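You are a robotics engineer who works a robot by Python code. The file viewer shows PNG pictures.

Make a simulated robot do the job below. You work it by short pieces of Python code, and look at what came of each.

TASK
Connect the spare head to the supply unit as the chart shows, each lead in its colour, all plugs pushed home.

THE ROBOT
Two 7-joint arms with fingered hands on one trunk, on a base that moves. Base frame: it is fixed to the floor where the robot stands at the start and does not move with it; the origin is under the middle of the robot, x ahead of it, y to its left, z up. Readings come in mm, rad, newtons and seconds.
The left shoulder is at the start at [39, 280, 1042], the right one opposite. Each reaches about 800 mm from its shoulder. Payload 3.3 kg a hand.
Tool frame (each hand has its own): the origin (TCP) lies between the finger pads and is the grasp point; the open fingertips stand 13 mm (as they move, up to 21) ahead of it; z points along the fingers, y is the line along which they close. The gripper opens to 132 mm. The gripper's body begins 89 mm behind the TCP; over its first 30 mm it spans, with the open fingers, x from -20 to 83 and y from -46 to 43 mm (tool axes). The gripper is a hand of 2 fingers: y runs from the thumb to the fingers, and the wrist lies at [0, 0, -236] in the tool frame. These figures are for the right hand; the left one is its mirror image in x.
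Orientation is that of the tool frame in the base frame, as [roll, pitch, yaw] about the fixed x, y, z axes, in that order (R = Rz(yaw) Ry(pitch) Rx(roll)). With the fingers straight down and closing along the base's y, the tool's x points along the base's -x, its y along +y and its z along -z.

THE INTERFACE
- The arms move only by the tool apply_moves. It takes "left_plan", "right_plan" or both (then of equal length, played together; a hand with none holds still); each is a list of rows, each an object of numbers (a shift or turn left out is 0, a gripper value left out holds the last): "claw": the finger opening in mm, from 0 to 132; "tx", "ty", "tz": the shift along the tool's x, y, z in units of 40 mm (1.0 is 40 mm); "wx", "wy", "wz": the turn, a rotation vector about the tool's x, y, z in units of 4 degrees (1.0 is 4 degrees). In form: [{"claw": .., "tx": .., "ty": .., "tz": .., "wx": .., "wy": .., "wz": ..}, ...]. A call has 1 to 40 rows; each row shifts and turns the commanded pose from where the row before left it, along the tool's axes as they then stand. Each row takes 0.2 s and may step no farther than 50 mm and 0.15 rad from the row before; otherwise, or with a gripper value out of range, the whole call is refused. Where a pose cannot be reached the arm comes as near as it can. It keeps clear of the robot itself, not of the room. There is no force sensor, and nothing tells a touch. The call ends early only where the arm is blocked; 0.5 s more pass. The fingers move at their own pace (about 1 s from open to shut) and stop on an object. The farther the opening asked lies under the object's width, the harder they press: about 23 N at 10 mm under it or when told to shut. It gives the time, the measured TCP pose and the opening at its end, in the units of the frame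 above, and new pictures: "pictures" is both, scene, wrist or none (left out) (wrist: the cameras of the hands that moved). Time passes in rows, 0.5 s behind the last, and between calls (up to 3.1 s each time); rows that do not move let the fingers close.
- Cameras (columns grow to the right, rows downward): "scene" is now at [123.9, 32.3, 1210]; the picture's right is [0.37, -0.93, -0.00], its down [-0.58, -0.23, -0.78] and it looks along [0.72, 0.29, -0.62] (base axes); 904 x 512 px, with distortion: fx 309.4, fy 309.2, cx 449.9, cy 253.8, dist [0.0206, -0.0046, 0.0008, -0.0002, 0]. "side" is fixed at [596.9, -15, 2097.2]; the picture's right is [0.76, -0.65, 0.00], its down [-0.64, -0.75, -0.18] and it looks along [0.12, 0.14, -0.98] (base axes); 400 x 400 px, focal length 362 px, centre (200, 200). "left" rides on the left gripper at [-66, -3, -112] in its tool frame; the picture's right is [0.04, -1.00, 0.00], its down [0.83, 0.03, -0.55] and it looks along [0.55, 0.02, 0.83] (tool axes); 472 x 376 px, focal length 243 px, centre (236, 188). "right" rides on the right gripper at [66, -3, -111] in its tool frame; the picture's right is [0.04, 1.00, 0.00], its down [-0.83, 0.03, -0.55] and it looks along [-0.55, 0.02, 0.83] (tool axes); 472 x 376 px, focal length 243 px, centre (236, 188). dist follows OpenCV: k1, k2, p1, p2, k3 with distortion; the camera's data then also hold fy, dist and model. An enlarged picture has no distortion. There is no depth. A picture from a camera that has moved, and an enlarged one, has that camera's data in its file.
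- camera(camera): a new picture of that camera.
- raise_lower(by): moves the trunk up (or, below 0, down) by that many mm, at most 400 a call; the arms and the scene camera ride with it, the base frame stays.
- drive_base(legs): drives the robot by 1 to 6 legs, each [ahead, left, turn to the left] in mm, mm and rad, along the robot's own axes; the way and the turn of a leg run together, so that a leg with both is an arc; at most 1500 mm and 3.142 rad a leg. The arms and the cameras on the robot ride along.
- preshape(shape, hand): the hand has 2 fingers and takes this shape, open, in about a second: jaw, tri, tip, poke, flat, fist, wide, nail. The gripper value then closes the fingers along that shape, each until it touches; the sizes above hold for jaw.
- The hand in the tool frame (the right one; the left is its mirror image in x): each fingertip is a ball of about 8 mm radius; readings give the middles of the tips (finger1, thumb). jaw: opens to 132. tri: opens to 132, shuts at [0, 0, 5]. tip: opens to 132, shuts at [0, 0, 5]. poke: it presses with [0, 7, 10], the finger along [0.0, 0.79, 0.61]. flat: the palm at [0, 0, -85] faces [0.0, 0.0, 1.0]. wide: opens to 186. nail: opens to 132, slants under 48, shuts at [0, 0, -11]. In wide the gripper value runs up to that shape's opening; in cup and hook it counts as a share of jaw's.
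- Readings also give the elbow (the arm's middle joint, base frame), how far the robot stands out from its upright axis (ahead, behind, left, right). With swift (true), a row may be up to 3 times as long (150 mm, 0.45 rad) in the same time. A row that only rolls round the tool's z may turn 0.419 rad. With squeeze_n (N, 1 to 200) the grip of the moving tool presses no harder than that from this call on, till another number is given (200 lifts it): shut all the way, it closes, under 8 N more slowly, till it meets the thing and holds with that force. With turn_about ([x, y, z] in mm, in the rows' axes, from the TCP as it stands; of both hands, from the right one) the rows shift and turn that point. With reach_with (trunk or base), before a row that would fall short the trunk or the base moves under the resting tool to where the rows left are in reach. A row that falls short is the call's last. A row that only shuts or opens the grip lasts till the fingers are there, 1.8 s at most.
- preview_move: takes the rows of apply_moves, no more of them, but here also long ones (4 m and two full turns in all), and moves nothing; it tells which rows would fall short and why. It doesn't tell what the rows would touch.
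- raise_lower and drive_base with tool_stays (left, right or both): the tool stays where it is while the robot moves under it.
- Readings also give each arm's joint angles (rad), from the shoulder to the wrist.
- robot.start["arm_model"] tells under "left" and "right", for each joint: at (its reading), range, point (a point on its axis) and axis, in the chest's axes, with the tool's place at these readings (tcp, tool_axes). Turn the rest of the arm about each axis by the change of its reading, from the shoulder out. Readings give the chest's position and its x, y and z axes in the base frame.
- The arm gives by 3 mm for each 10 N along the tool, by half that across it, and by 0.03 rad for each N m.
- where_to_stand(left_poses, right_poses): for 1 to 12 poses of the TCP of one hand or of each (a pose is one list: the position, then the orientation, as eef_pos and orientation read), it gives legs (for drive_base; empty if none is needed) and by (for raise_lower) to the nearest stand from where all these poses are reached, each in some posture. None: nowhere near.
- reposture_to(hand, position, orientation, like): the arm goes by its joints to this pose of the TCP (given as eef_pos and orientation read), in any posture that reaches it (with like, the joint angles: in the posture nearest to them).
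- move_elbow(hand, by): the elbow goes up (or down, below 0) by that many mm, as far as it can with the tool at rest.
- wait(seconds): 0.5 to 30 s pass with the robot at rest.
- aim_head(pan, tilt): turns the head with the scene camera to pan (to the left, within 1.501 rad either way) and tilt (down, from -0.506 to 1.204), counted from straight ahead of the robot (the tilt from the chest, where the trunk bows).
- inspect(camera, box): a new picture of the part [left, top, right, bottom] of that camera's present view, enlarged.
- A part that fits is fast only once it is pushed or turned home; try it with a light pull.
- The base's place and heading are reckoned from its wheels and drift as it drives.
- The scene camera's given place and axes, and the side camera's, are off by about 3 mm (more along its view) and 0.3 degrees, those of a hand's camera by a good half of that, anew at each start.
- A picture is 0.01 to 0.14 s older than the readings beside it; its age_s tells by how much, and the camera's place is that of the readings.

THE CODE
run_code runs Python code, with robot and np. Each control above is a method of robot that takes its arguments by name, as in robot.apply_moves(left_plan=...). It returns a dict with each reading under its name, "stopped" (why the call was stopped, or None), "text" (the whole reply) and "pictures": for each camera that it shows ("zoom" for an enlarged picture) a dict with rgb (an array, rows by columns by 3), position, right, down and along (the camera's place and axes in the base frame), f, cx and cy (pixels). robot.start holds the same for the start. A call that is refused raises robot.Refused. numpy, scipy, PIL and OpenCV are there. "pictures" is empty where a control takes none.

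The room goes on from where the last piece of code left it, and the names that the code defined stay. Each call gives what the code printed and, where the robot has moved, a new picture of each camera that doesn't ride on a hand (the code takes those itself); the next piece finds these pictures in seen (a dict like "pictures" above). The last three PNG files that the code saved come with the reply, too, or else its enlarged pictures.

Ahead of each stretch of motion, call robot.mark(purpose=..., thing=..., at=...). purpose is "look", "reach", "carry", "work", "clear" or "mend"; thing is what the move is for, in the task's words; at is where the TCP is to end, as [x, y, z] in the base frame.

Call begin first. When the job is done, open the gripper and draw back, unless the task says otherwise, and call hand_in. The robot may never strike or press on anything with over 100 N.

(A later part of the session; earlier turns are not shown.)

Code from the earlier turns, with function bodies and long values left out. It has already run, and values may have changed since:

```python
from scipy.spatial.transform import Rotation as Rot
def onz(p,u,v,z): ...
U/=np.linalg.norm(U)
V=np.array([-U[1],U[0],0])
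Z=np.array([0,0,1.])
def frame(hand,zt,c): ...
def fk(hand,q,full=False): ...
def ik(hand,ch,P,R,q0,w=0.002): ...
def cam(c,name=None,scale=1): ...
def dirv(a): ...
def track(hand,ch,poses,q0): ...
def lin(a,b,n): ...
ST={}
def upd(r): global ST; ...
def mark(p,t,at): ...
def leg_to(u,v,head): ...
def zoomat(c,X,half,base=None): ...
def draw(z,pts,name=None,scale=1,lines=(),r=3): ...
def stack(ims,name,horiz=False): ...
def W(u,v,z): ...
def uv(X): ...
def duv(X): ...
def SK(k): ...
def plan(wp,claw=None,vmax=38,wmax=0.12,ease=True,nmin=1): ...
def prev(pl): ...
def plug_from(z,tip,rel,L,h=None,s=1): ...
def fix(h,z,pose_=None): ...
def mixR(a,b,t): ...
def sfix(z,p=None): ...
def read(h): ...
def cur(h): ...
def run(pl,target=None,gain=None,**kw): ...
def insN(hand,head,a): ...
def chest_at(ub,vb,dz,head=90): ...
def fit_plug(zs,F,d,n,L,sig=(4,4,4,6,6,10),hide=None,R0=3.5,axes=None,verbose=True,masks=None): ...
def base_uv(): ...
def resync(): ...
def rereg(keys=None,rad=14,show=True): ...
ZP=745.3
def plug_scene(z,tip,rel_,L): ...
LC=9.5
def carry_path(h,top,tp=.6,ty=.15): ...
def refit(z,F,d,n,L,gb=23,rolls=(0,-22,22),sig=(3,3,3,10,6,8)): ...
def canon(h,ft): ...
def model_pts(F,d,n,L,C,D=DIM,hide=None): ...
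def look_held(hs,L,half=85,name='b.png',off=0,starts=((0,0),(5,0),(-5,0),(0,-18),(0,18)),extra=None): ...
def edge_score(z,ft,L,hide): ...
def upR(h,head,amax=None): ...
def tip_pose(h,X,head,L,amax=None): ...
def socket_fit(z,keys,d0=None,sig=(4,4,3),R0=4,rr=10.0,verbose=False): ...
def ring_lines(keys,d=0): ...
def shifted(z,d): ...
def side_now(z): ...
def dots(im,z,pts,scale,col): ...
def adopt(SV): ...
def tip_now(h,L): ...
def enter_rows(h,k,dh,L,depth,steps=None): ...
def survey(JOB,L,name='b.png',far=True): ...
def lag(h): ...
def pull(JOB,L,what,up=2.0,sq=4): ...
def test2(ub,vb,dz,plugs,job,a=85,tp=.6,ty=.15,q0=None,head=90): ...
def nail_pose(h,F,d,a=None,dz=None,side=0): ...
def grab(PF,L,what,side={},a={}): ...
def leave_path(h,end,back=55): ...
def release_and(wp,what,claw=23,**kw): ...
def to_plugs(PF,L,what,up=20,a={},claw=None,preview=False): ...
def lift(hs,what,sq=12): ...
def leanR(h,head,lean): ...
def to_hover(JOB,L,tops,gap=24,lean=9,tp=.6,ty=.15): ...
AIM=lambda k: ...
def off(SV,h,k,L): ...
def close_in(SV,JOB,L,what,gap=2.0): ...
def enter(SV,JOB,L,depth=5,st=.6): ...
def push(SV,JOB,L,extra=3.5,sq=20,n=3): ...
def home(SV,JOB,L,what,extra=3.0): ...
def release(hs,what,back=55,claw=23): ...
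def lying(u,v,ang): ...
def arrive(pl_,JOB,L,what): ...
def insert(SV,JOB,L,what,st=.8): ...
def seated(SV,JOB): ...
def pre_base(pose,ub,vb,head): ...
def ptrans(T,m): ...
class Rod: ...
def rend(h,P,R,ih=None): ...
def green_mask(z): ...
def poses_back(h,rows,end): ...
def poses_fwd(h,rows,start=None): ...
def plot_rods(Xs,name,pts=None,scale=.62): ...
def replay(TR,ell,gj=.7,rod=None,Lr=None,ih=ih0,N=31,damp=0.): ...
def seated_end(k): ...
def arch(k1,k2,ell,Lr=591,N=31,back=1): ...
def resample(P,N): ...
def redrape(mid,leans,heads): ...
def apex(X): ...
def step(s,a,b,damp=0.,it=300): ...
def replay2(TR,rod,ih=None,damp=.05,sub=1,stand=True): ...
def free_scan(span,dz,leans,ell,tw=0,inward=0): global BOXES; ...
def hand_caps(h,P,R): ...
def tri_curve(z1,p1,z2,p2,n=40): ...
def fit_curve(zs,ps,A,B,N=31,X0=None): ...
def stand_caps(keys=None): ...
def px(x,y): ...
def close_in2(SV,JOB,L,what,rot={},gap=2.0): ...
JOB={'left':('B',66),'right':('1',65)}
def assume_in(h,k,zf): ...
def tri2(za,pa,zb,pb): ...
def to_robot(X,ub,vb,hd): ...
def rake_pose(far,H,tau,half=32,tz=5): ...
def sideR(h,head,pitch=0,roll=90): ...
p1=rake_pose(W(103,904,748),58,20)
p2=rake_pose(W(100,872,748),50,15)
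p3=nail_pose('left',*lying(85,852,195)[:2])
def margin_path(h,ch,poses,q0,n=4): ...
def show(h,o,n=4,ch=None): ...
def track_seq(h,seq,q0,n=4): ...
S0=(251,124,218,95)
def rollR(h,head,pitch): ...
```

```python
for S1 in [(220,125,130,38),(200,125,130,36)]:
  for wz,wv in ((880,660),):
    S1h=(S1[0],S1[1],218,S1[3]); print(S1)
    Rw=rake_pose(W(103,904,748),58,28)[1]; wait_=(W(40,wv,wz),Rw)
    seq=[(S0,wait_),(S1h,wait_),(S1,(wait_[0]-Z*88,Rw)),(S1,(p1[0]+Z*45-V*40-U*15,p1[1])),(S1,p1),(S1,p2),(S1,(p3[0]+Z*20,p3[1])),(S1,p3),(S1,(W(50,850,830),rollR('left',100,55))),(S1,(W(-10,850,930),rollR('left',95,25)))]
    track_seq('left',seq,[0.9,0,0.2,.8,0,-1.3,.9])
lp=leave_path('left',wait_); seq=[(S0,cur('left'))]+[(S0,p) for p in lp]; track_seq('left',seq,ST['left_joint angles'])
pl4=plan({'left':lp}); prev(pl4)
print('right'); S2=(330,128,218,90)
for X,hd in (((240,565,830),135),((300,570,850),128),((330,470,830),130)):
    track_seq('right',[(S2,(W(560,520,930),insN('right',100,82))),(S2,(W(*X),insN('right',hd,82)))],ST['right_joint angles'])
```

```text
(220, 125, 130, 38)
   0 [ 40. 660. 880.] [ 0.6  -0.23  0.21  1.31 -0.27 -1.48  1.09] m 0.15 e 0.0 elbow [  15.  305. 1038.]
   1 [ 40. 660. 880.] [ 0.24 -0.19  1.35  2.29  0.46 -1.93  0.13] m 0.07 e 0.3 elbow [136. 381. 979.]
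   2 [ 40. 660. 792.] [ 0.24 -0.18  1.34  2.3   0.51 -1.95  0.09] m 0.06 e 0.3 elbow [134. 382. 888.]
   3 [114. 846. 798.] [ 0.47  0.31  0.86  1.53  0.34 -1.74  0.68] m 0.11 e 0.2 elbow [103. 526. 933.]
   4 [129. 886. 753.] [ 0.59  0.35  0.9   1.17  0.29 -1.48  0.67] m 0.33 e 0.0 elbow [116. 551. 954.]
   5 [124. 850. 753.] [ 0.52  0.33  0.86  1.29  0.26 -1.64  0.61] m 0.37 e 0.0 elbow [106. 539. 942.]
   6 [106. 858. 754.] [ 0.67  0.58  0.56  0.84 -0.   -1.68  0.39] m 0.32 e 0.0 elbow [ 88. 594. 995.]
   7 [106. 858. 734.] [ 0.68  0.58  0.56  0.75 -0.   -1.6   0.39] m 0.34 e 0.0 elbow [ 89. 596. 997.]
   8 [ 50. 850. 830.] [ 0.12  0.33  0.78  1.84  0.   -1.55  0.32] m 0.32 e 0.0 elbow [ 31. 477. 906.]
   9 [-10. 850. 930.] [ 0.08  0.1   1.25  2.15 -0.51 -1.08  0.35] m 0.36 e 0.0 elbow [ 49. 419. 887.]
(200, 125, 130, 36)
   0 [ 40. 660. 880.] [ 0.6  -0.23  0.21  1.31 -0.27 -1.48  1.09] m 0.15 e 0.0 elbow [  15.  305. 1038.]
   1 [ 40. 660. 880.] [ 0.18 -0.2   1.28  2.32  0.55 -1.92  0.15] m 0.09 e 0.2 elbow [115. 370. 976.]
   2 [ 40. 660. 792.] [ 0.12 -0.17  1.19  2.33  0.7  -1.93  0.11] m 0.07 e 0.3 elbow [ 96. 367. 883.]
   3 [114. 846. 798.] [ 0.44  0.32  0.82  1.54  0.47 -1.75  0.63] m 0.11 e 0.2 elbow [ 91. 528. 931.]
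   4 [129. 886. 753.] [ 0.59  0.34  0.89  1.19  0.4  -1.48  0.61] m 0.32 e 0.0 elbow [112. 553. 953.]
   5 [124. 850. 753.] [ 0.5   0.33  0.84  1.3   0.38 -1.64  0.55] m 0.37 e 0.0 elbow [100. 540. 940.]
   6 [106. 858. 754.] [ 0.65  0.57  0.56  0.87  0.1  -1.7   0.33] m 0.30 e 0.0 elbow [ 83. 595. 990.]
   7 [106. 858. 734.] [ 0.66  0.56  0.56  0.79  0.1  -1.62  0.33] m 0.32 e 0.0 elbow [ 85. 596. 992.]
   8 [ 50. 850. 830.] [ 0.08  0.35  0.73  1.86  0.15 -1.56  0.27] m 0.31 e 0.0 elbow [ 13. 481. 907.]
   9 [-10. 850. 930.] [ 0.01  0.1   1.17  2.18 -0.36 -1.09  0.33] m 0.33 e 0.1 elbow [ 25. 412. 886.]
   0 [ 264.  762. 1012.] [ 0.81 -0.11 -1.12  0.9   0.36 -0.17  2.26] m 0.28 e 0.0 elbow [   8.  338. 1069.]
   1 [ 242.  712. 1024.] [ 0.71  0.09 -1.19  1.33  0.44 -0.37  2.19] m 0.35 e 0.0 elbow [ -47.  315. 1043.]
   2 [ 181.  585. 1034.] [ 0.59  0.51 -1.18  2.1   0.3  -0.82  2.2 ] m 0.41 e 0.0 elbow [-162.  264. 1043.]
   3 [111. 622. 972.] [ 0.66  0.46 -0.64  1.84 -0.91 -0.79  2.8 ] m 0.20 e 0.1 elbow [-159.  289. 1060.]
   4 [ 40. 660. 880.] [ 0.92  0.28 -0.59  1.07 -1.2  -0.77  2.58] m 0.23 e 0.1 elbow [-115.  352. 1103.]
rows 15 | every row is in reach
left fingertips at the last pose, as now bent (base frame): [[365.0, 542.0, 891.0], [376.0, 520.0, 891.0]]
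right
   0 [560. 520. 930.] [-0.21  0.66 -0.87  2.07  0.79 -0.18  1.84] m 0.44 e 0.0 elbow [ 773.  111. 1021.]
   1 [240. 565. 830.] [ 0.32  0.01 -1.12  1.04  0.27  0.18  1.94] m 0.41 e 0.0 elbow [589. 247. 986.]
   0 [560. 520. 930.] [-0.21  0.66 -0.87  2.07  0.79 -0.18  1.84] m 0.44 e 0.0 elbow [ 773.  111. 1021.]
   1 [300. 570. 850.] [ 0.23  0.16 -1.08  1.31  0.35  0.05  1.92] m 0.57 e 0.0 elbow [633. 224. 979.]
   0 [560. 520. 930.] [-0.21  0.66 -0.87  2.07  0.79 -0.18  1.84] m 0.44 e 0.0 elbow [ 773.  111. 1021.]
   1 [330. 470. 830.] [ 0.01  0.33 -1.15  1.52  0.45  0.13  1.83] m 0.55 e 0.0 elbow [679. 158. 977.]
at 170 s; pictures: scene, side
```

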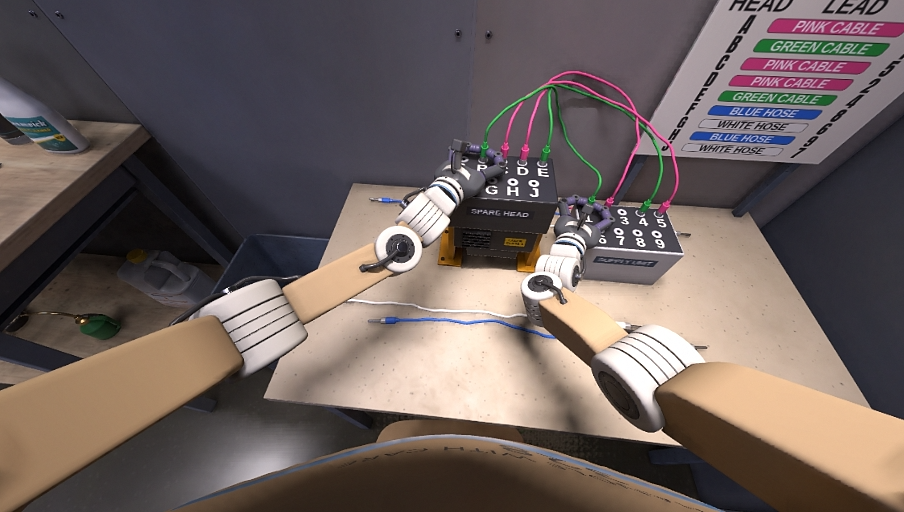

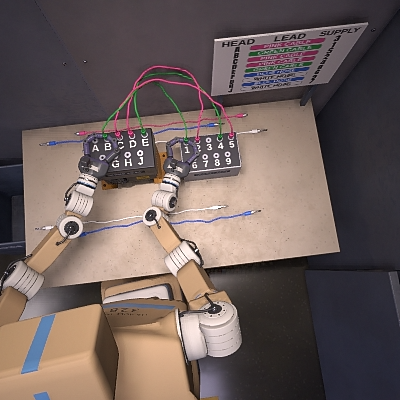

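```python
S1=(220,125,130,38); S1h=(220,125,218,38); S2=(330,128,218,90)
Rw=rake_pose(W(103,904,748),68,52)[1]; wait_=(W(30,745,905),Rw)
qw=track_seq('left',[(S0,wait_)],[0.6,-.1,0.1,.8,0,-1.0,.9])
track_seq('left',[(S0,wait_),(S1h,wait_),(S1,wait_),(S1,(p1[0]+Z*45-V*40-U*15,mixR(p1[1],Rw,.2))),(S1,p1)],qw)
P,R=cur('left'); wl=[(P-dirv(66)*50+Z*12,R),(W(190,680,1035),R),(W(120,670,1030),mixR(R,Rw,.15))]
q1=track_seq('left',[(S0,cur('left'))]+[(S0,p) for p in wl],ST['left_joint angles'])
ch=chest_at(*S0)
for t in np.linspace(0,1,6):
    p,r,pts,ax=fk('left',q1*(1-t)+qw*t,True); print(uv(ch[0]+ch[1]@p).round(0),uv(ch[0]+ch[1]@pts[5]).round(0),uv(ch[0]+ch[1]@pts[3]).round(0))
P,R=cur('right'); rw=pre_base((W(560,520,940),insN('right',100,82)),330,128,90); print(uv(rw[0]))
wr=[(P-dirv(78)*45+Z*10,R),(W(505,640,915),mixR(R,rw[1],.35)),rw]
pl4=release_and({'left':wl,'right':wr},'green cable',vmax=30); prev(pl4); print({h:duv(lag(h)).round(1) for h in JOB})
```

```text
0 [ 30. 745. 905.] [ 0.62 -0.1   0.18  1.13 -0.49 -0.87  1.45] m 0.20 e 0.0 elbow [ -23.  309. 1037.]
   0 [ 30. 745. 905.] [ 0.62 -0.03  0.08  1.12 -0.54 -0.83  1.59] m 0.32 e 0.0 elbow [ -40.  310. 1038.]
   1 [ 30. 745. 905.] [-0.43  0.13  1.24  2.11 -1.09 -0.62  2.42] m 0.36 e 0.0 elbow [ -68.  338. 1001.]
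   2 [ 30. 745. 905.] [-0.69  0.42  1.32  2.35 -1.2  -0.54  3.02] m -0.02 e 1.3 elbow [-151.  375.  981.]
   3 [114. 846. 798.] [ 0.05  0.91  0.55  1.44 -1.39 -0.74  2.94] m -0.06 e 1.9 elbow [ -59.  566. 1006.]
   4 [129. 886. 753.] [ 0.45  0.91  0.23  0.88 -1.19 -0.75  2.55] m 0.12 e 0.4 elbow [  -2.  605. 1024.]
   0 [ 264.  762. 1012.] [ 0.81 -0.11 -1.12  0.9   0.36 -0.17  2.26] m 0.28 e 0.0 elbow [   8.  338. 1069.]
   1 [ 244.  717. 1024.] [ 0.72  0.08 -1.18  1.3   0.43 -0.36  2.2 ] m 0.35 e 0.0 elbow [ -44.  318. 1046.]
   2 [ 190.  680. 1035.] [ 0.65  0.3  -1.18  1.62  0.44 -0.45  2.18] m 0.54 e 0.0 elbow [-107.  293. 1038.]
   3 [ 120.  670. 1030.] [ 0.65  0.54 -1.11  1.8   0.27 -0.52  2.34] m 0.66 e 0.0 elbow [-172.  275. 1057.]
[ 120.  670. 1030.] [  27.  455. 1063.] [-172.  275. 1057.]
[  83.  725. 1050.] [  19.  501. 1090.] [-142.  288. 1049.]
[  41.  761. 1046.] [   2.  536. 1106.] [-112.  299. 1044.]
[   9.  776. 1016.] [ -20.  559. 1105.] [ -83.  305. 1040.]
[  2. 770. 964.] [ -37.  571. 1085.] [ -53.  309. 1038.]
[ 30. 745. 905.] [ -40.  572. 1050.] [ -23.  309. 1037.]
[445.14 535.2  940.  ]
rows 12 | every row is in reach
left fingertips at the last pose, as now bent (base frame): [[433.0, 506.0, 1033.0], [447.0, 485.0, 1033.0]]
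right fingertips at the last pose, as now bent (base frame): [[670.0, 207.0, 942.0], [646.0, 213.0, 942.0]]
{'left': array([0.3, 1.3, 0.8]), 'right': array([ 2.3,  3.8, -1. ])}
at 170 s; pictures: scene, side
```

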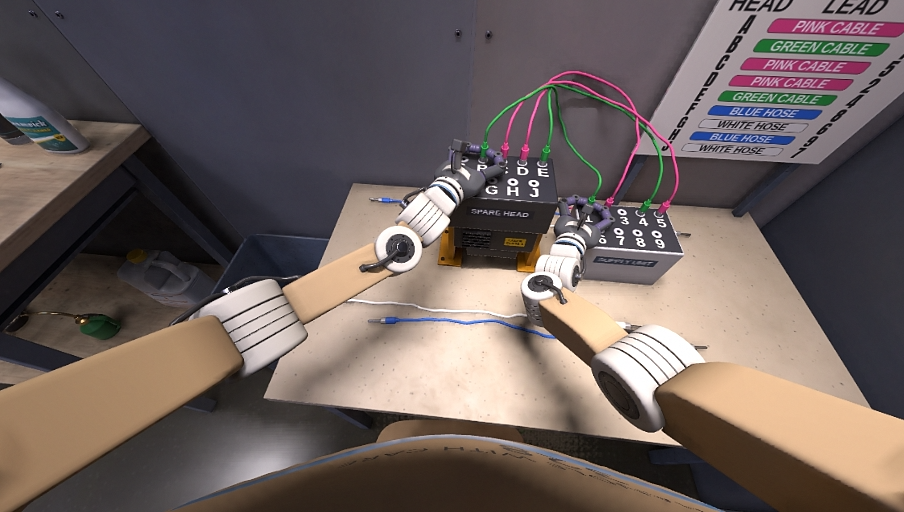

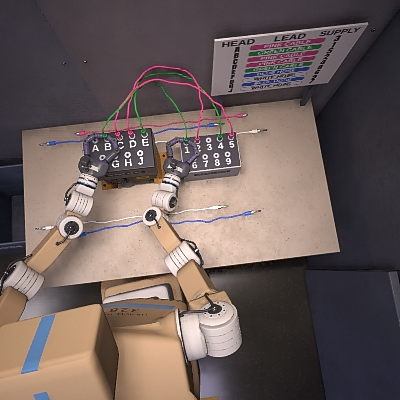

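```python
for Rw,X in ((rollR('left',95,45),(30,745,905)),(mixR(rollR('left',95,45),p1[1],.4),(30,730,890))):
    wait_=(W(*X),Rw); print('--')
    lp=[(cur('left')[0]-dirv(66)*50+Z*12,cur('left')[1]),(W(170,680,1035),mixR(cur('left')[1],Rw,.05)),(W(80,690,1010),mixR(cur('left')[1],Rw,.4)),wait_]
    for q0 in (None,[0.6,-.1,0.3,.8,0,-1.0,.2]):
        seq=([(S0,cur('left'))]+[(S0,p) for p in lp] if q0 is None else [(S0,wait_)])+[(S1h,wait_),(S1,wait_),(S1,(p1[0]+Z*45-V*40-U*15,mixR(p1[1],Rw,.2))),(S1,p1),(S1,p3)]
        track_seq('left',seq,ST['left_joint angles'] if q0 is None else q0); print()
```

```text
--
   0 [ 264.  762. 1012.] [ 0.81 -0.11 -1.12  0.9   0.36 -0.17  2.26] m 0.28 e 0.0 elbow [   8.  338. 1069.]
   1 [ 244.  717. 1024.] [ 0.72  0.08 -1.18  1.3   0.43 -0.36  2.2 ] m 0.35 e 0.0 elbow [ -44.  318. 1046.]
   2 [ 170.  680. 1035.] [ 0.68  0.38 -1.16  1.68  0.36 -0.5   2.19] m 0.56 e 0.0 elbow [-130.  293. 1047.]
   3 [  80.  690. 1010.] [ 0.91  0.64 -1.14  1.75 -0.23 -0.64  2.28] m 0.72 e 0.0 elbow [-201.  308. 1114.]
   4 [ 30. 745. 905.] [ 1.2   0.28 -1.42  1.08 -0.62 -0.76  1.87] m 0.68 e 0.0 elbow [-106.  383. 1156.]
   5 [ 30. 745. 905.] [ 0.66  1.74 -1.55  2.26 -0.33 -1.14  2.61] m 0.25 e 0.1 elbow [-125.  582. 1279.]
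   6 [ 30. 745. 905.] [ 0.53  1.99 -1.09  2.46 -0.81 -0.95  3.01] m -0.01 e 2.5 elbow [-126.  560. 1265.]
   7 [114. 846. 798.] [ 0.21  1.26 -0.12  1.44 -1.21 -0.49  3.08] m -0.17 e 3.8 elbow [ -67.  607. 1087.]
   8 [129. 886. 753.] [ 0.46  0.96  0.12  0.88 -1.18 -0.67  2.62] m 0.10 e 0.4 elbow [  -6.  608. 1032.]
   9 [106. 858. 734.] [ 0.89  0.8   0.25  0.28 -0.85 -1.28  1.19] m 0.23 e 0.2 elbow [  68.  634. 1062.]

   0 [ 30. 745. 905.] [ 0.67 -0.06 -0.41  1.14  0.21 -1.03  0.21] m 0.30 e 0.0 elbow [ -19.  318. 1045.]
   1 [ 30. 745. 905.] [-0.19 -0.09  0.88  2.26  0.06 -1.27  0.1 ] m 0.25 e 0.6 elbow [ 34. 328. 972.]
   2 [ 30. 745. 905.] [-0.02  0.04  0.94  2.47  0.15 -1.67 -0.05] m 0.05 e 0.3 elbow [ 45. 387. 883.]
   3 [114. 846. 798.] [ 0.38  0.28  0.78  1.62  0.27 -1.67  0.65] m 0.22 e 0.1 elbow [ 93. 509. 921.]
   4 [129. 886. 753.] [ 0.59  0.35  0.9   1.18  0.27 -1.48  0.69] m 0.38 e 0.0 elbow [116. 551. 954.]
   5 [106. 858. 734.] [ 0.68  0.58  0.56  0.75 -0.02 -1.6   0.41] m 0.40 e 0.0 elbow [ 88. 596. 997.]

--
   0 [ 264.  762. 1012.] [ 0.81 -0.11 -1.12  0.9   0.36 -0.17  2.26] m 0.28 e 0.0 elbow [   8.  338. 1069.]
   1 [ 244.  717. 1024.] [ 0.72  0.08 -1.18  1.3   0.43 -0.36  2.2 ] m 0.35 e 0.0 elbow [ -44.  318. 1046.]
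   2 [ 170.  680. 1035.] [ 0.68  0.38 -1.15  1.69  0.35 -0.51  2.22] m 0.56 e 0.0 elbow [-130.  293. 1047.]
   3 [  80.  690. 1010.] [ 0.9   0.62 -1.04  1.73 -0.41 -0.65  2.51] m 0.49 e 0.0 elbow [-195.  311. 1113.]
   4 [ 30. 730. 890.] [ 1.22  0.17 -1.23  0.81 -0.88 -0.64  2.19] m 0.50 e 0.0 elbow [ -78.  394. 1166.]
   5 [ 30. 730. 890.] [-0.78  0.96  0.72  2.18 -1.3  -0.92  2.91] m -0.01 e 1.2 elbow [-163.  499. 1142.]
   6 [ 30. 730. 890.] [-1.13  1.09  1.28  2.36 -1.5  -0.6   3.17] m -0.17 e 7.0 elbow [-175.  515. 1123.]
   7 [114. 846. 798.] [ 0.18  1.06  0.25  1.36 -1.41 -0.67  2.96] m -0.18 e 5.8 elbow [ -54.  593. 1041.]
   8 [129. 886. 753.] [ 0.45  0.95  0.14  0.88 -1.19 -0.68  2.61] m 0.10 e 0.4 elbow [  -6.  608. 1031.]
   9 [106. 858. 734.] [ 0.89  0.8   0.26  0.28 -0.84 -1.28  1.19] m 0.23 e 0.2 elbow [  68.  634. 1062.]

   0 [ 30. 730. 890.] [ 0.76 -0.13 -0.25  1.01  0.15 -1.21  0.52] m 0.23 e 0.0 elbow [  -5.  338. 1067.]
   1 [ 30. 730. 890.] [-0.1   0.01  0.82  2.21  0.51 -1.59  0.08] m 0.30 e 0.0 elbow [ 38. 369. 970.]
   2 [ 30. 730. 890.] [-0.09  0.26  0.82  2.4   0.45 -1.96  0.28] m 0.05 e 0.4 elbow [ -4. 425. 897.]
   3 [114. 846. 798.] [ 0.41  0.31  0.77  1.57  0.43 -1.7   0.57] m 0.09 e 0.2 elbow [ 95. 518. 926.]
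   4 [129. 886. 753.] [ 0.61  0.35  0.89  1.16  0.39 -1.47  0.58] m 0.36 e 0.0 elbow [120. 553. 957.]
   5 [106. 858. 734.] [ 0.68  0.57  0.54  0.75  0.08 -1.6   0.32] m 0.41 e 0.0 elbow [ 91. 595. 997.]
at 170 s; pictures: none, as the robot has not moved
```

```python
Rw=rollR('left',95,45); wait_=(W(30,745,905),Rw); like=[0.67,-0.06,-0.3,1.14,0.15,-1.03,0.21]
P,R=cur('left'); wl=[(P-dirv(66)*50+Z*12,R),(W(180,680,1035),R),(W(100,670,1030),mixR(R,Rw,.15))]
P,R=cur('right'); wr=[(P-dirv(78)*45+Z*10,R),(W(505,640,915),mixR(R,rw[1],.35)),rw]
mark('clear','green cable',wl[-1][0])
run(release_and({'left':wl,'right':wr},'green cable',vmax=30),gain=.7,squeeze_n=200)
ch=(np.array(ST['chest position']),np.array(ST['chest axes']).T); q1=np.array(ST['left_joint angles']); qw=ik('left',ch,*wait_,like)[0]; print(qw.round(2))
for t in np.linspace(0,1,6):
    p,r,pts,ax=fk('left',q1*(1-t)+qw*t,True); print(uv(ch[0]+ch[1]@p).round(0),uv(ch[0]+ch[1]@pts[5]).round(0),uv(ch[0]+ch[1]@pts[3]).round(0))
b0=sfix(cam('scene')); stack([draw(sfix(zoomat('scene',SK('C')+Z*10,60,b0)),[]),draw(sfix(zoomat('scene',SK('3')+Z*10,60,b0)),[])],'a.png')
```

```text
left read [ 100.7  671.9 1031.8] lag [0.7 1.9 1.8] rot [ 0.   0.1 -0. ] grip 21.8 q [ 0.63  0.6  -0.99  1.85  0.08 -0.53  2.23]
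right read [446.6 538.1 940.9] lag [1.5 2.9 0.9] rot [-0.   0.1 -0.2] grip 21.6 q [-0.23  0.68 -0.89  2.13  0.82 -0.21  1.8 ]
[ 0.65 -0.06 -0.4   1.16  0.21 -1.04  0.2 ]
[ 102.  669. 1034.] [   4.  458. 1078.] [-186.  267. 1061.]
[  70.  717. 1039.] [  11.  493. 1087.] [-154.  282. 1050.]
[  40.  749. 1029.] [  16.  522. 1093.] [-121.  295. 1043.]
[  18.  765. 1001.] [  22.  547. 1093.] [ -86.  306. 1039.]
[ 13. 764. 958.] [  30.  566. 1086.] [ -51.  313. 1039.]
[ 30. 745. 905.] [  45.  578. 1072.] [ -16.  318. 1042.]
at 174 s; pictures: scene, side, a.png
```

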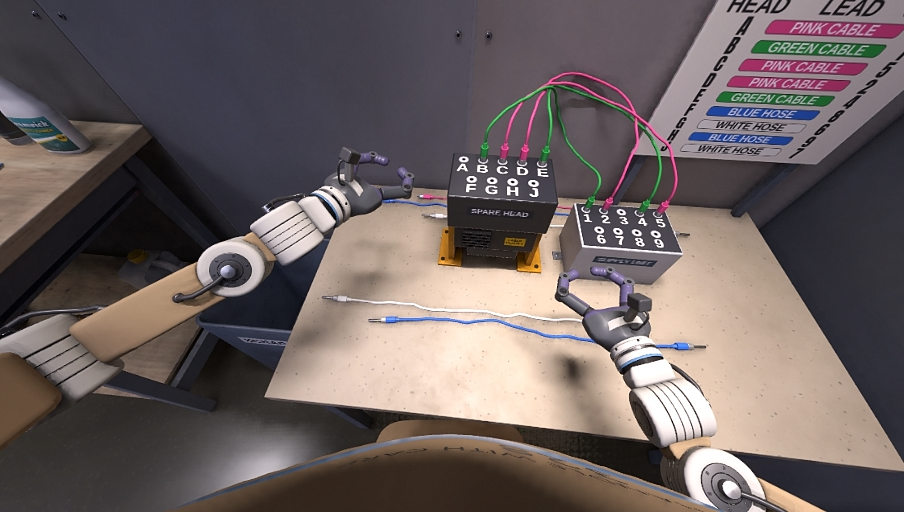

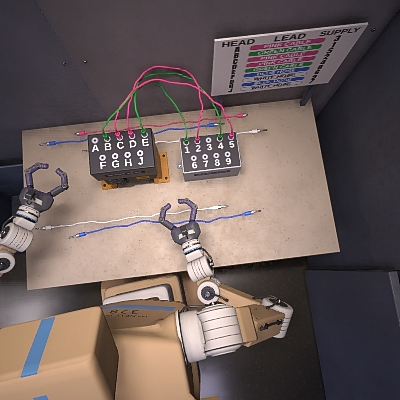

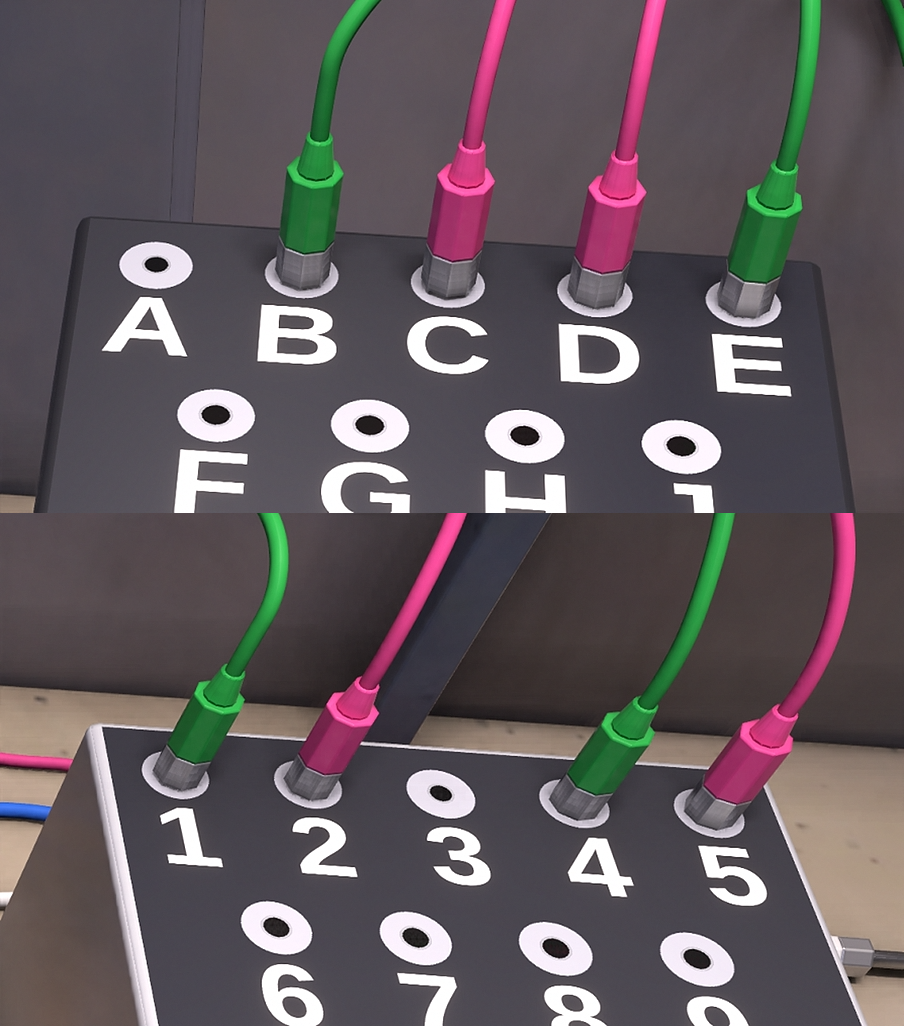

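```python
def eul(R): return [float(x) for x in Rot.from_matrix(R).as_euler('xyz')]
mark('reach','pink cable',p1[0])
upd(robot.reposture_to(hand='left',position=[float(x) for x in wait_[0]],orientation=eul(wait_[1]),like=[float(x) for x in qw])); resync()
print(uv(read('left')[0]),ST['left_joint angles'],ST['time_s'])
S1=(220,121,130,38)
r=upd(robot.drive_base(legs=[leg_to(S1[0],S1[1],S1[3])],tool_stays='left')); resync()
print(r['text'][:400]); print(base_uv(),uv(read('left')[0]),ST['left_joint angles'],uv(np.array(ST['left_elbow'])))
```

```text
[ 29.92 745.59 904.4 ] [0.639, -0.056, -0.398, 1.19, 0.218, -1.049, 0.188] 176.4
time_s: 184.7
left_eef_pos: [415.6, 608.4, 904.2]
left_orientation: [2.358, -0.002, 2.677]
left_grip_width: 21.8
left_shape: nail
left_fingertips: [[0.5, 19.7, -10.6], [-0.1, -19.8, -10.4]]
left_joint angles: [0.031, -0.229, 1.122, 2.264, -0.068, -1.292, -0.12]
left_elbow: [269.4, 220.8, 970.2]
right_eef_pos: [672.0, -203.6, 940.4]
right_orientation: [-3.122, -1.43, 0.267]
right_grip_width: 21.6
r
(array([223.91, 120.89]), np.float64(37.2862473025542)) [ 37.07 746.46 904.2 ] [0.031, -0.229, 1.122, 2.264, -0.068, -1.292, -0.12] [109.23 338.54 970.2 ]
at 185 s; pictures: scene, side
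```

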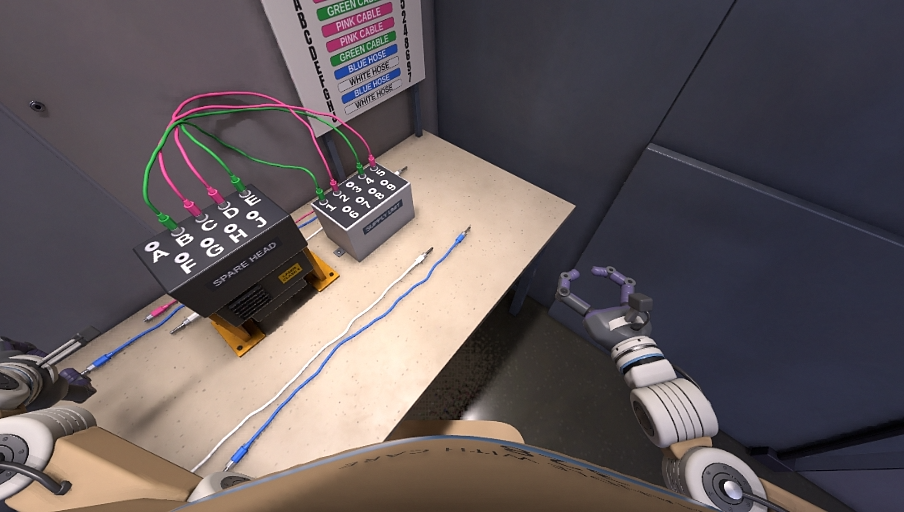

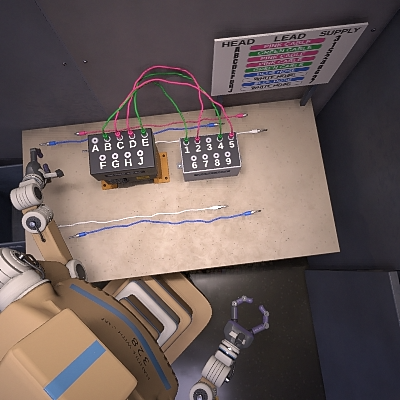

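```python
upd(robot.raise_lower(by=-88)); resync(); rereg(keys=['A','F','G','H','J','3','6','7','8','9'])
print(uv(read('left')[0]),ST['left_joint angles'],uv(np.array(ST['left_elbow'])),ST['chest position'])
b0=sfix(cam('scene')); z1=sfix(zoomat('scene',W(110,860,745),70,b0)); draw(z1,[W(77,886.4,ZP),W(126.9,887.1,ZP),W(102.3,813.3,ZP),W(8.7,859.1,ZP),W(100,931,738)],'b.png',scale=1.5,r=8)
```

```text
frame [ 2.74 -5.82  0.  ] -32.411671015104844 res {'A': [-0.3, 0.0], 'F': [-0.1, -0.1], 'G': [-0.1, 0.0], 'H': [-0.2, 0.0], 'J': [0.2, 0.1], '6': [0.2, -0.1], '7': [0.3, -0.0]}
base (array([224.79, 120.13]), np.float64(39.000685659109315))
[ 18.82 739.87 816.5 ] [0.093, -0.243, 1.241, 2.272, -0.314, -1.295, 0.021] [113.06 338.09 881.8 ] [264.6, -21.8, 1170.7]
at 186 s; pictures: scene, side, a.png, b.png
```

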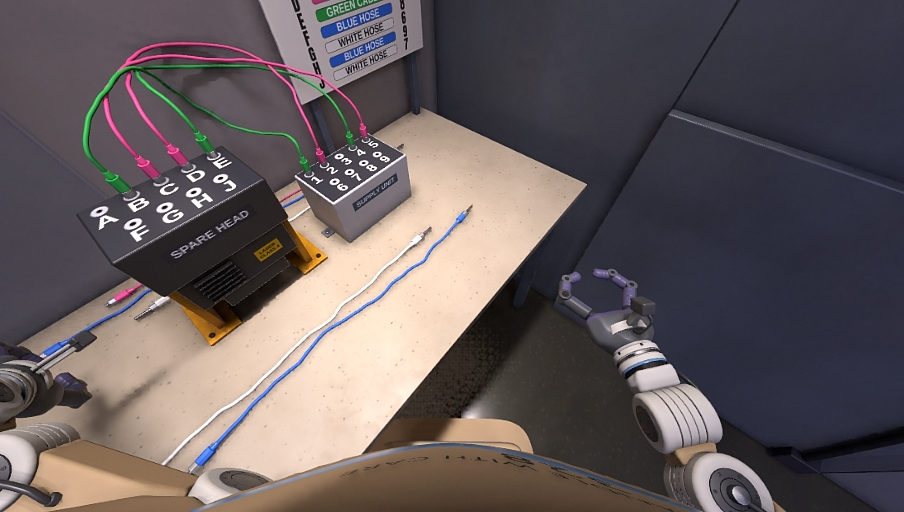

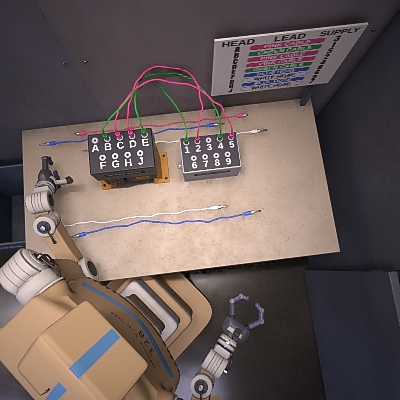

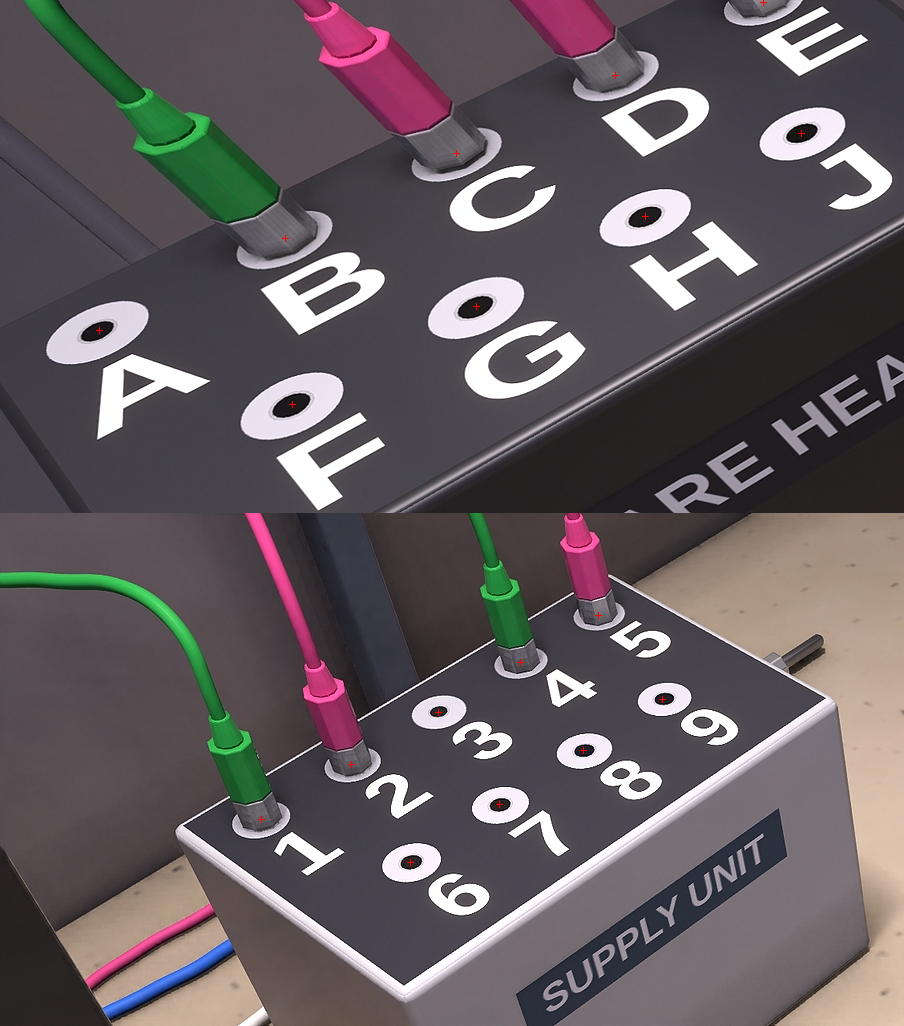

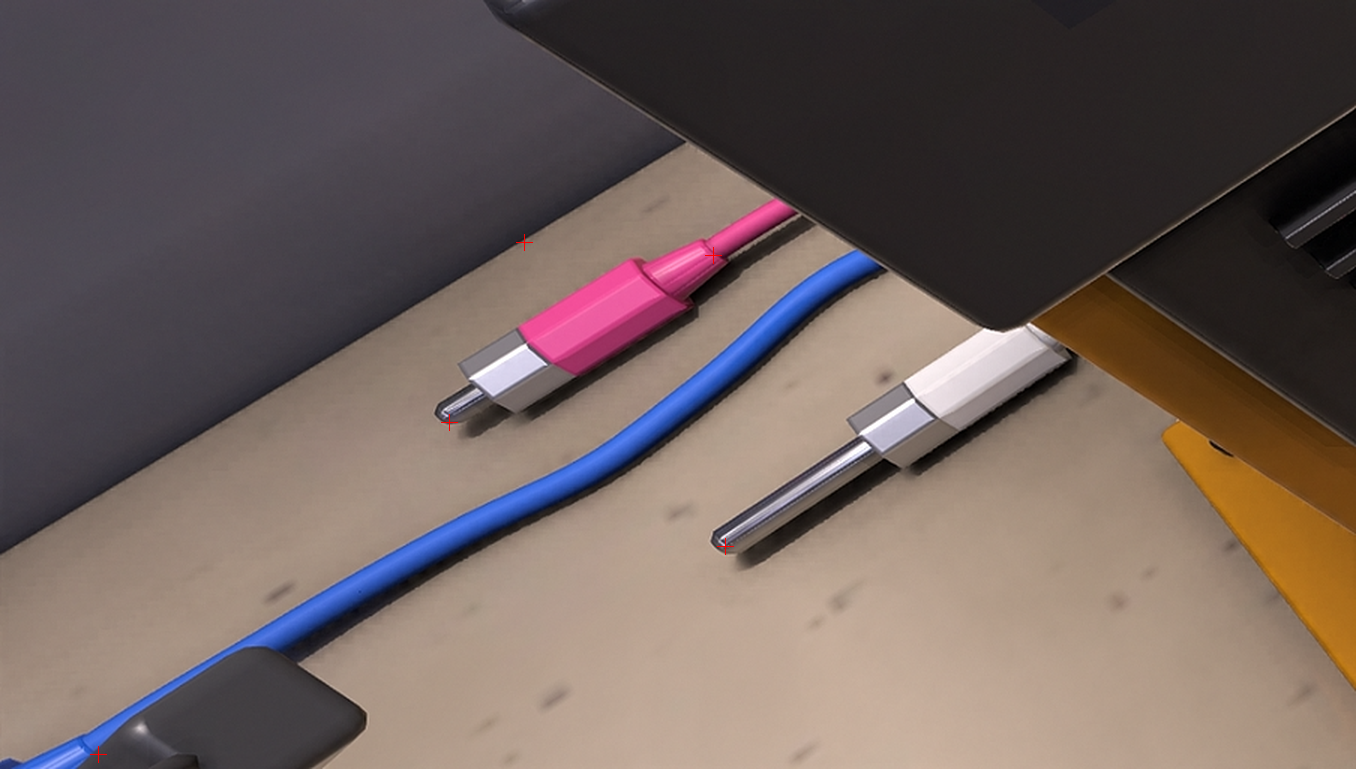

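```python
PFp=plug_scene(z1,(437/1.5,417/1.5),(715/1.5,251/1.5),LC)
print('blue',[uv(onz(z1,x/1.5,y/1.5,741.5)).round(0)[:2].tolist() for x,y in [(300,622),(420,550),(520,503),(600,463),(680,405),(760,338),(810,292),(870,262)]])
print('cord',[uv(onz(z1,x/1.5,y/1.5,742)).round(0)[:2].tolist() for x,y in [(750,228),(790,208)]])
print('plate',[uv(onz(z1,x/1.5,y/1.5,744)).round(0)[:2].tolist() for x,y in [(1165,432),(1355,680)]],'edge',[uv(onz(z1,x/1.5,y/1.5,738)).round(0)[:2].tolist() for x,y in [(0,553),(685,145)]])
z2=side_now(zoomat('side',W(130,860,745),32,side_now(cam('side')))); draw(z2,[],'a.png',scale=2.2)
zl=fix('left',cam('left')); draw(zl,[W(77,886.4,ZP),W(126.9,887.1,ZP),W(102.3,813.3,ZP)],'b.png',scale=2)
```

```text
len 51.8 ang 178.4 tip [ 75.79 889.58 745.3 ]
fit dp [-0.1  0.  -0.  -0.   0.6 -1.8] n [131] rms 0.50
  face [ 85.56 889.03 745.29] ang 179.0
blue [[41.0, 865.0], [62.0, 864.0], [78.0, 860.0], [92.0, 857.0], [107.0, 859.0], [124.0, 863.0], [135.0, 867.0], [146.0, 864.0]]
cord [[134.0, 893.0], [141.0, 891.0]]
plate [[169.0, 773.0], [169.0, 690.0]] edge [[6.0, 932.0], [132.0, 931.0]]
at 186 s; pictures: a.png, b.png
```

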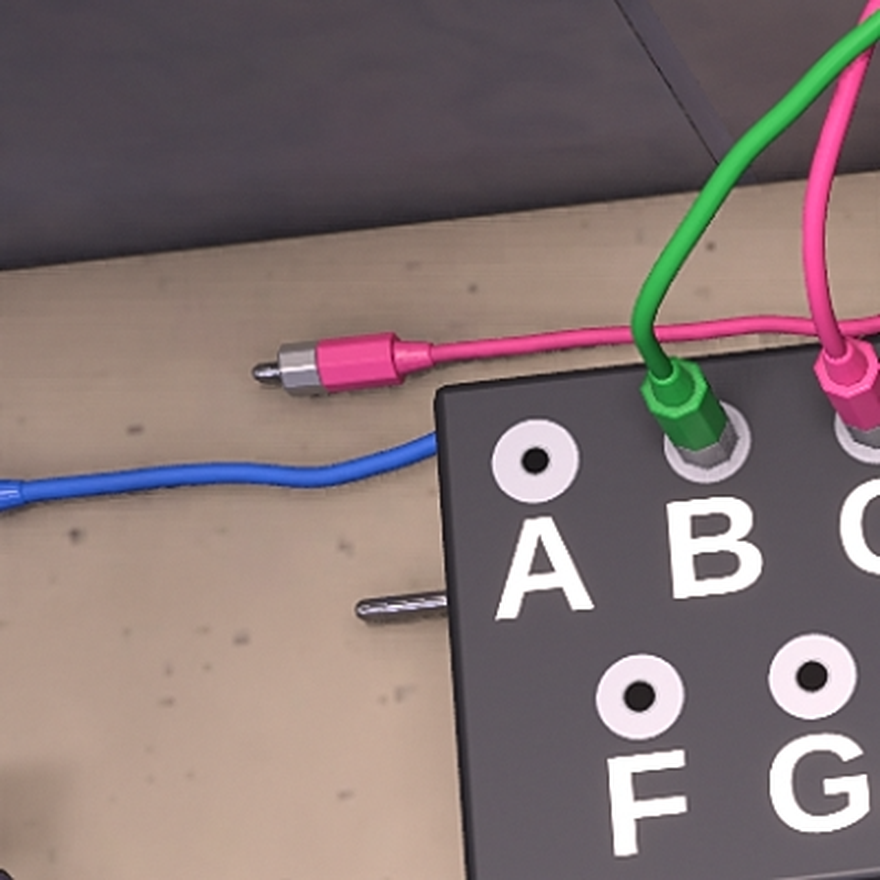

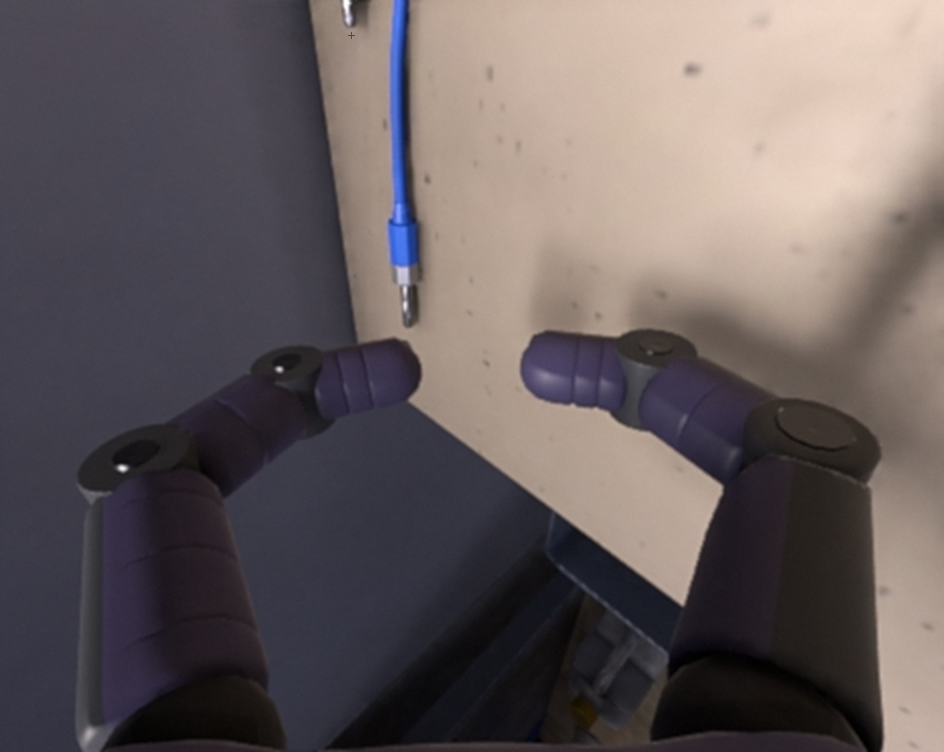

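```python
p1=rake_pose(W(101,905,751),58,31); pre1=(p1[0]+Z*32-V*6,p1[1]); print(uv(p1[0]))
P,R=cur('left'); pl4=plan({'left':[(W(80,820,815),mixR(R,p1[1],.6)),pre1]},claw={'left':48},vmax=30,wmax=.1)
r=robot.preview_move(**pl4); print(r['text'][:300])
if 'every row' in r['text']:
    mark('reach','pink cable',p1[0]); run(pl4,gain=.7); print(ST['left_fingertips'],uv(np.array(ST['left_elbow'])))
    def tips(h,ps=None):
        P,R=cur(h) if ps is None else ps; return [P+R@np.array(t) for t in ST[h+'_fingertips']]
    print([uv(t).round(1) for t in tips('left')])
    zl=fix('left',cam('left')); zz=fix('left',zoomat('left',W(125,880,745),120,zl))
    draw(zz,[W(77,886.4,ZP),W(126.9,887.1,ZP),W(102.3,813.3,ZP),W(100,931,738)]+[t-Z*(t[2]-738) for t in tips('left')],'a.png',scale=2.4,r=8)
    b0=sfix(cam('scene')); draw(sfix(zoomat('scene',W(110,860,770),70,b0)),[],'b.png',scale=1.2)
```

```text
[126.77 885.86 755.29]
every row is in reach
left fingertips at the last pose, as now bent (base frame): [[568.0, 685.0, 797.0], [585.0, 649.0, 797.0]]
left read [127.7 880.1 787.9] lag [1.  0.2 0.6] rot [ 0.1 -0.1  0.2] grip 48.9 q [ 0.58  0.21  1.07  1.46  0.16 -1.5   0.62]
[[0.0, 31.6, -10.0], [-0.4, -32.5, -10.6]] [135.82 520.51 938.3 ]
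[array([ 97.9, 892.3, 796.3]), array([152.3, 858.5, 797. ])]
at 190 s; pictures: scene, side, a.png, b.png
```

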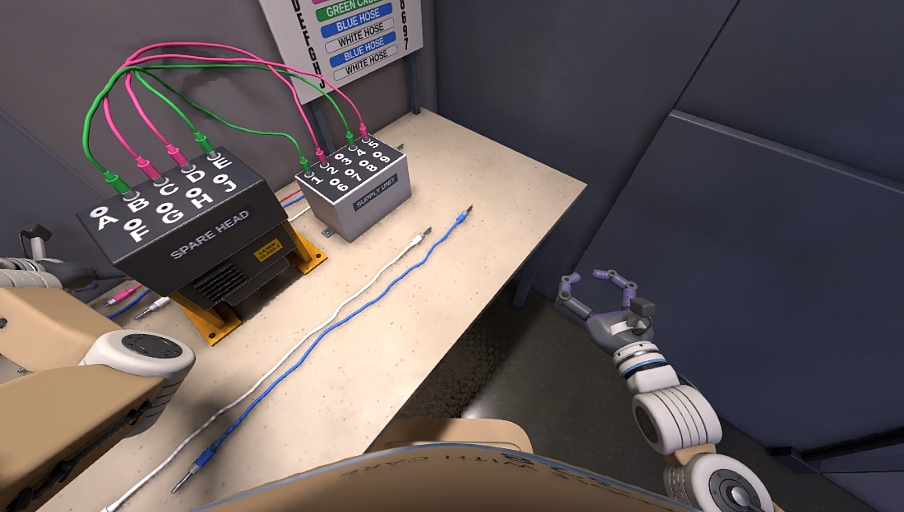

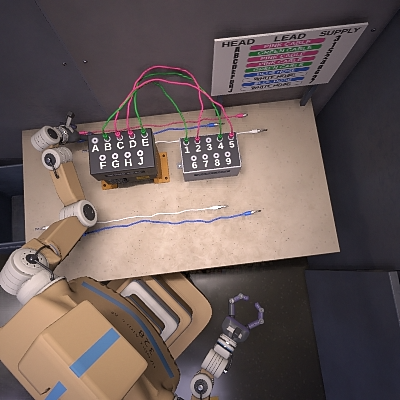

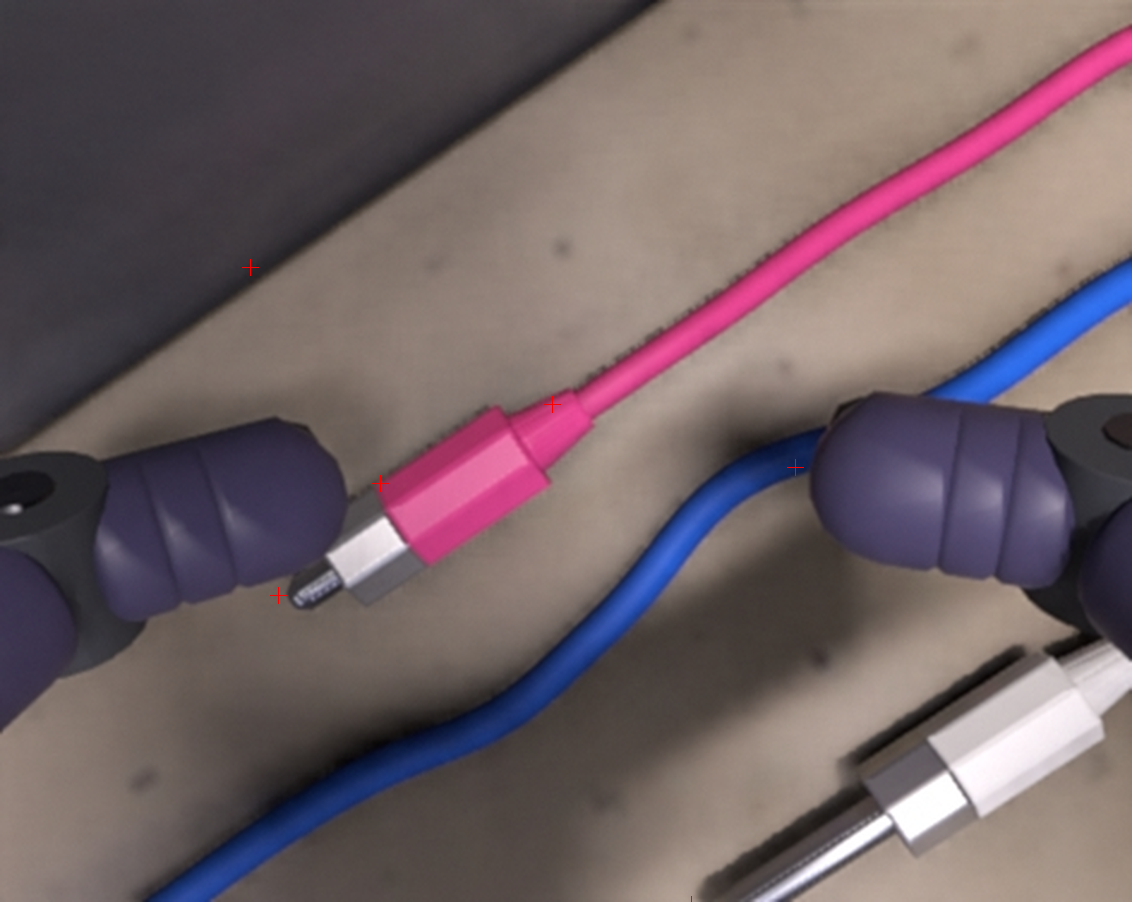

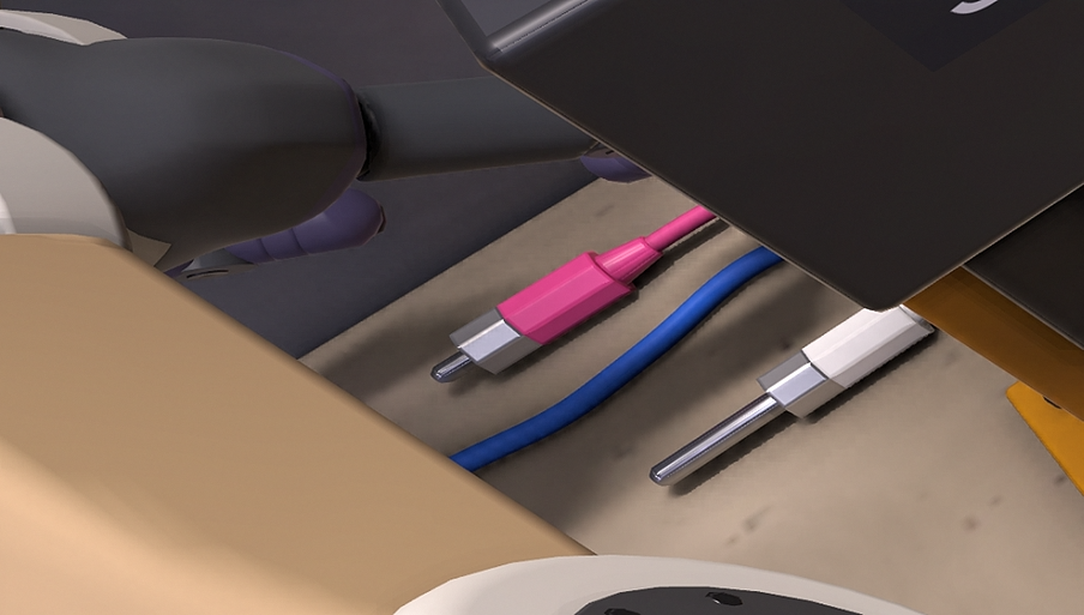

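```python
F,d=plug_from(zz,(291/2.4,597/2.4),(590/2.4,408/2.4),LC); ft=fit_plug([zz],F,d,Z,LC,sig=(4,4,2,.5,5,4),R0=3); PFp=ft; print('face',uv(ft[0]),np.degrees(np.arctan2(ft[1]@V,ft[1]@U)))
zt=ft[0][2]-7.3
print('blue',[uv(onz(zz,x/2.4,y/2.4,zt+3.5)).round(1)[:2].tolist() for x,y in [(250,830),(400,765),(500,715),(600,625),(680,535),(740,480),(810,447),(950,392),(1050,330),(1125,278)]])
print('cord',[uv(onz(zz,x/2.4,y/2.4,zt+4)).round(1)[:2].tolist() for x,y in [(650,365),(750,295),(850,220),(950,160)]])
print('edge',[uv(onz(zz,x/2.4,y/2.4,zt)).round(1)[:2].tolist() for x,y in [(25,448),(300,255),(655,3)]],'white',[uv(onz(zz,x/2.4,y/2.4,zt+7.3)).round(1)[:2].tolist() for x,y in [(800,875),(1085,690)]])
draw(zl,[],'a.png',scale=2.4)
```

```text
len 52.8 ang 178.2 tip [ 78.44 885.01 745.3 ]
fit dp [ 0.7 -0.4 -0.3  0.1  1.7 -1.3] n [109] rms 0.45
face [ 87.85 884.47 744.97] 179.93213939072186
blue [[51.3, 859.0], [76.4, 854.5], [93.6, 852.3], [114.1, 855.3], [131.8, 859.9], [144.0, 861.8], [155.5, 860.0], [177.4, 855.2], [194.8, 854.6], [208.2, 854.9]]
cord [[142.3, 883.8], [160.5, 884.1], [179.0, 884.9], [196.1, 884.0]]
edge [[54.8, 927.8], [107.4, 928.1], [173.7, 928.9]] white [[118.3, 807.7], [168.7, 807.7]]
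at 190 s; pictures: a.png
```

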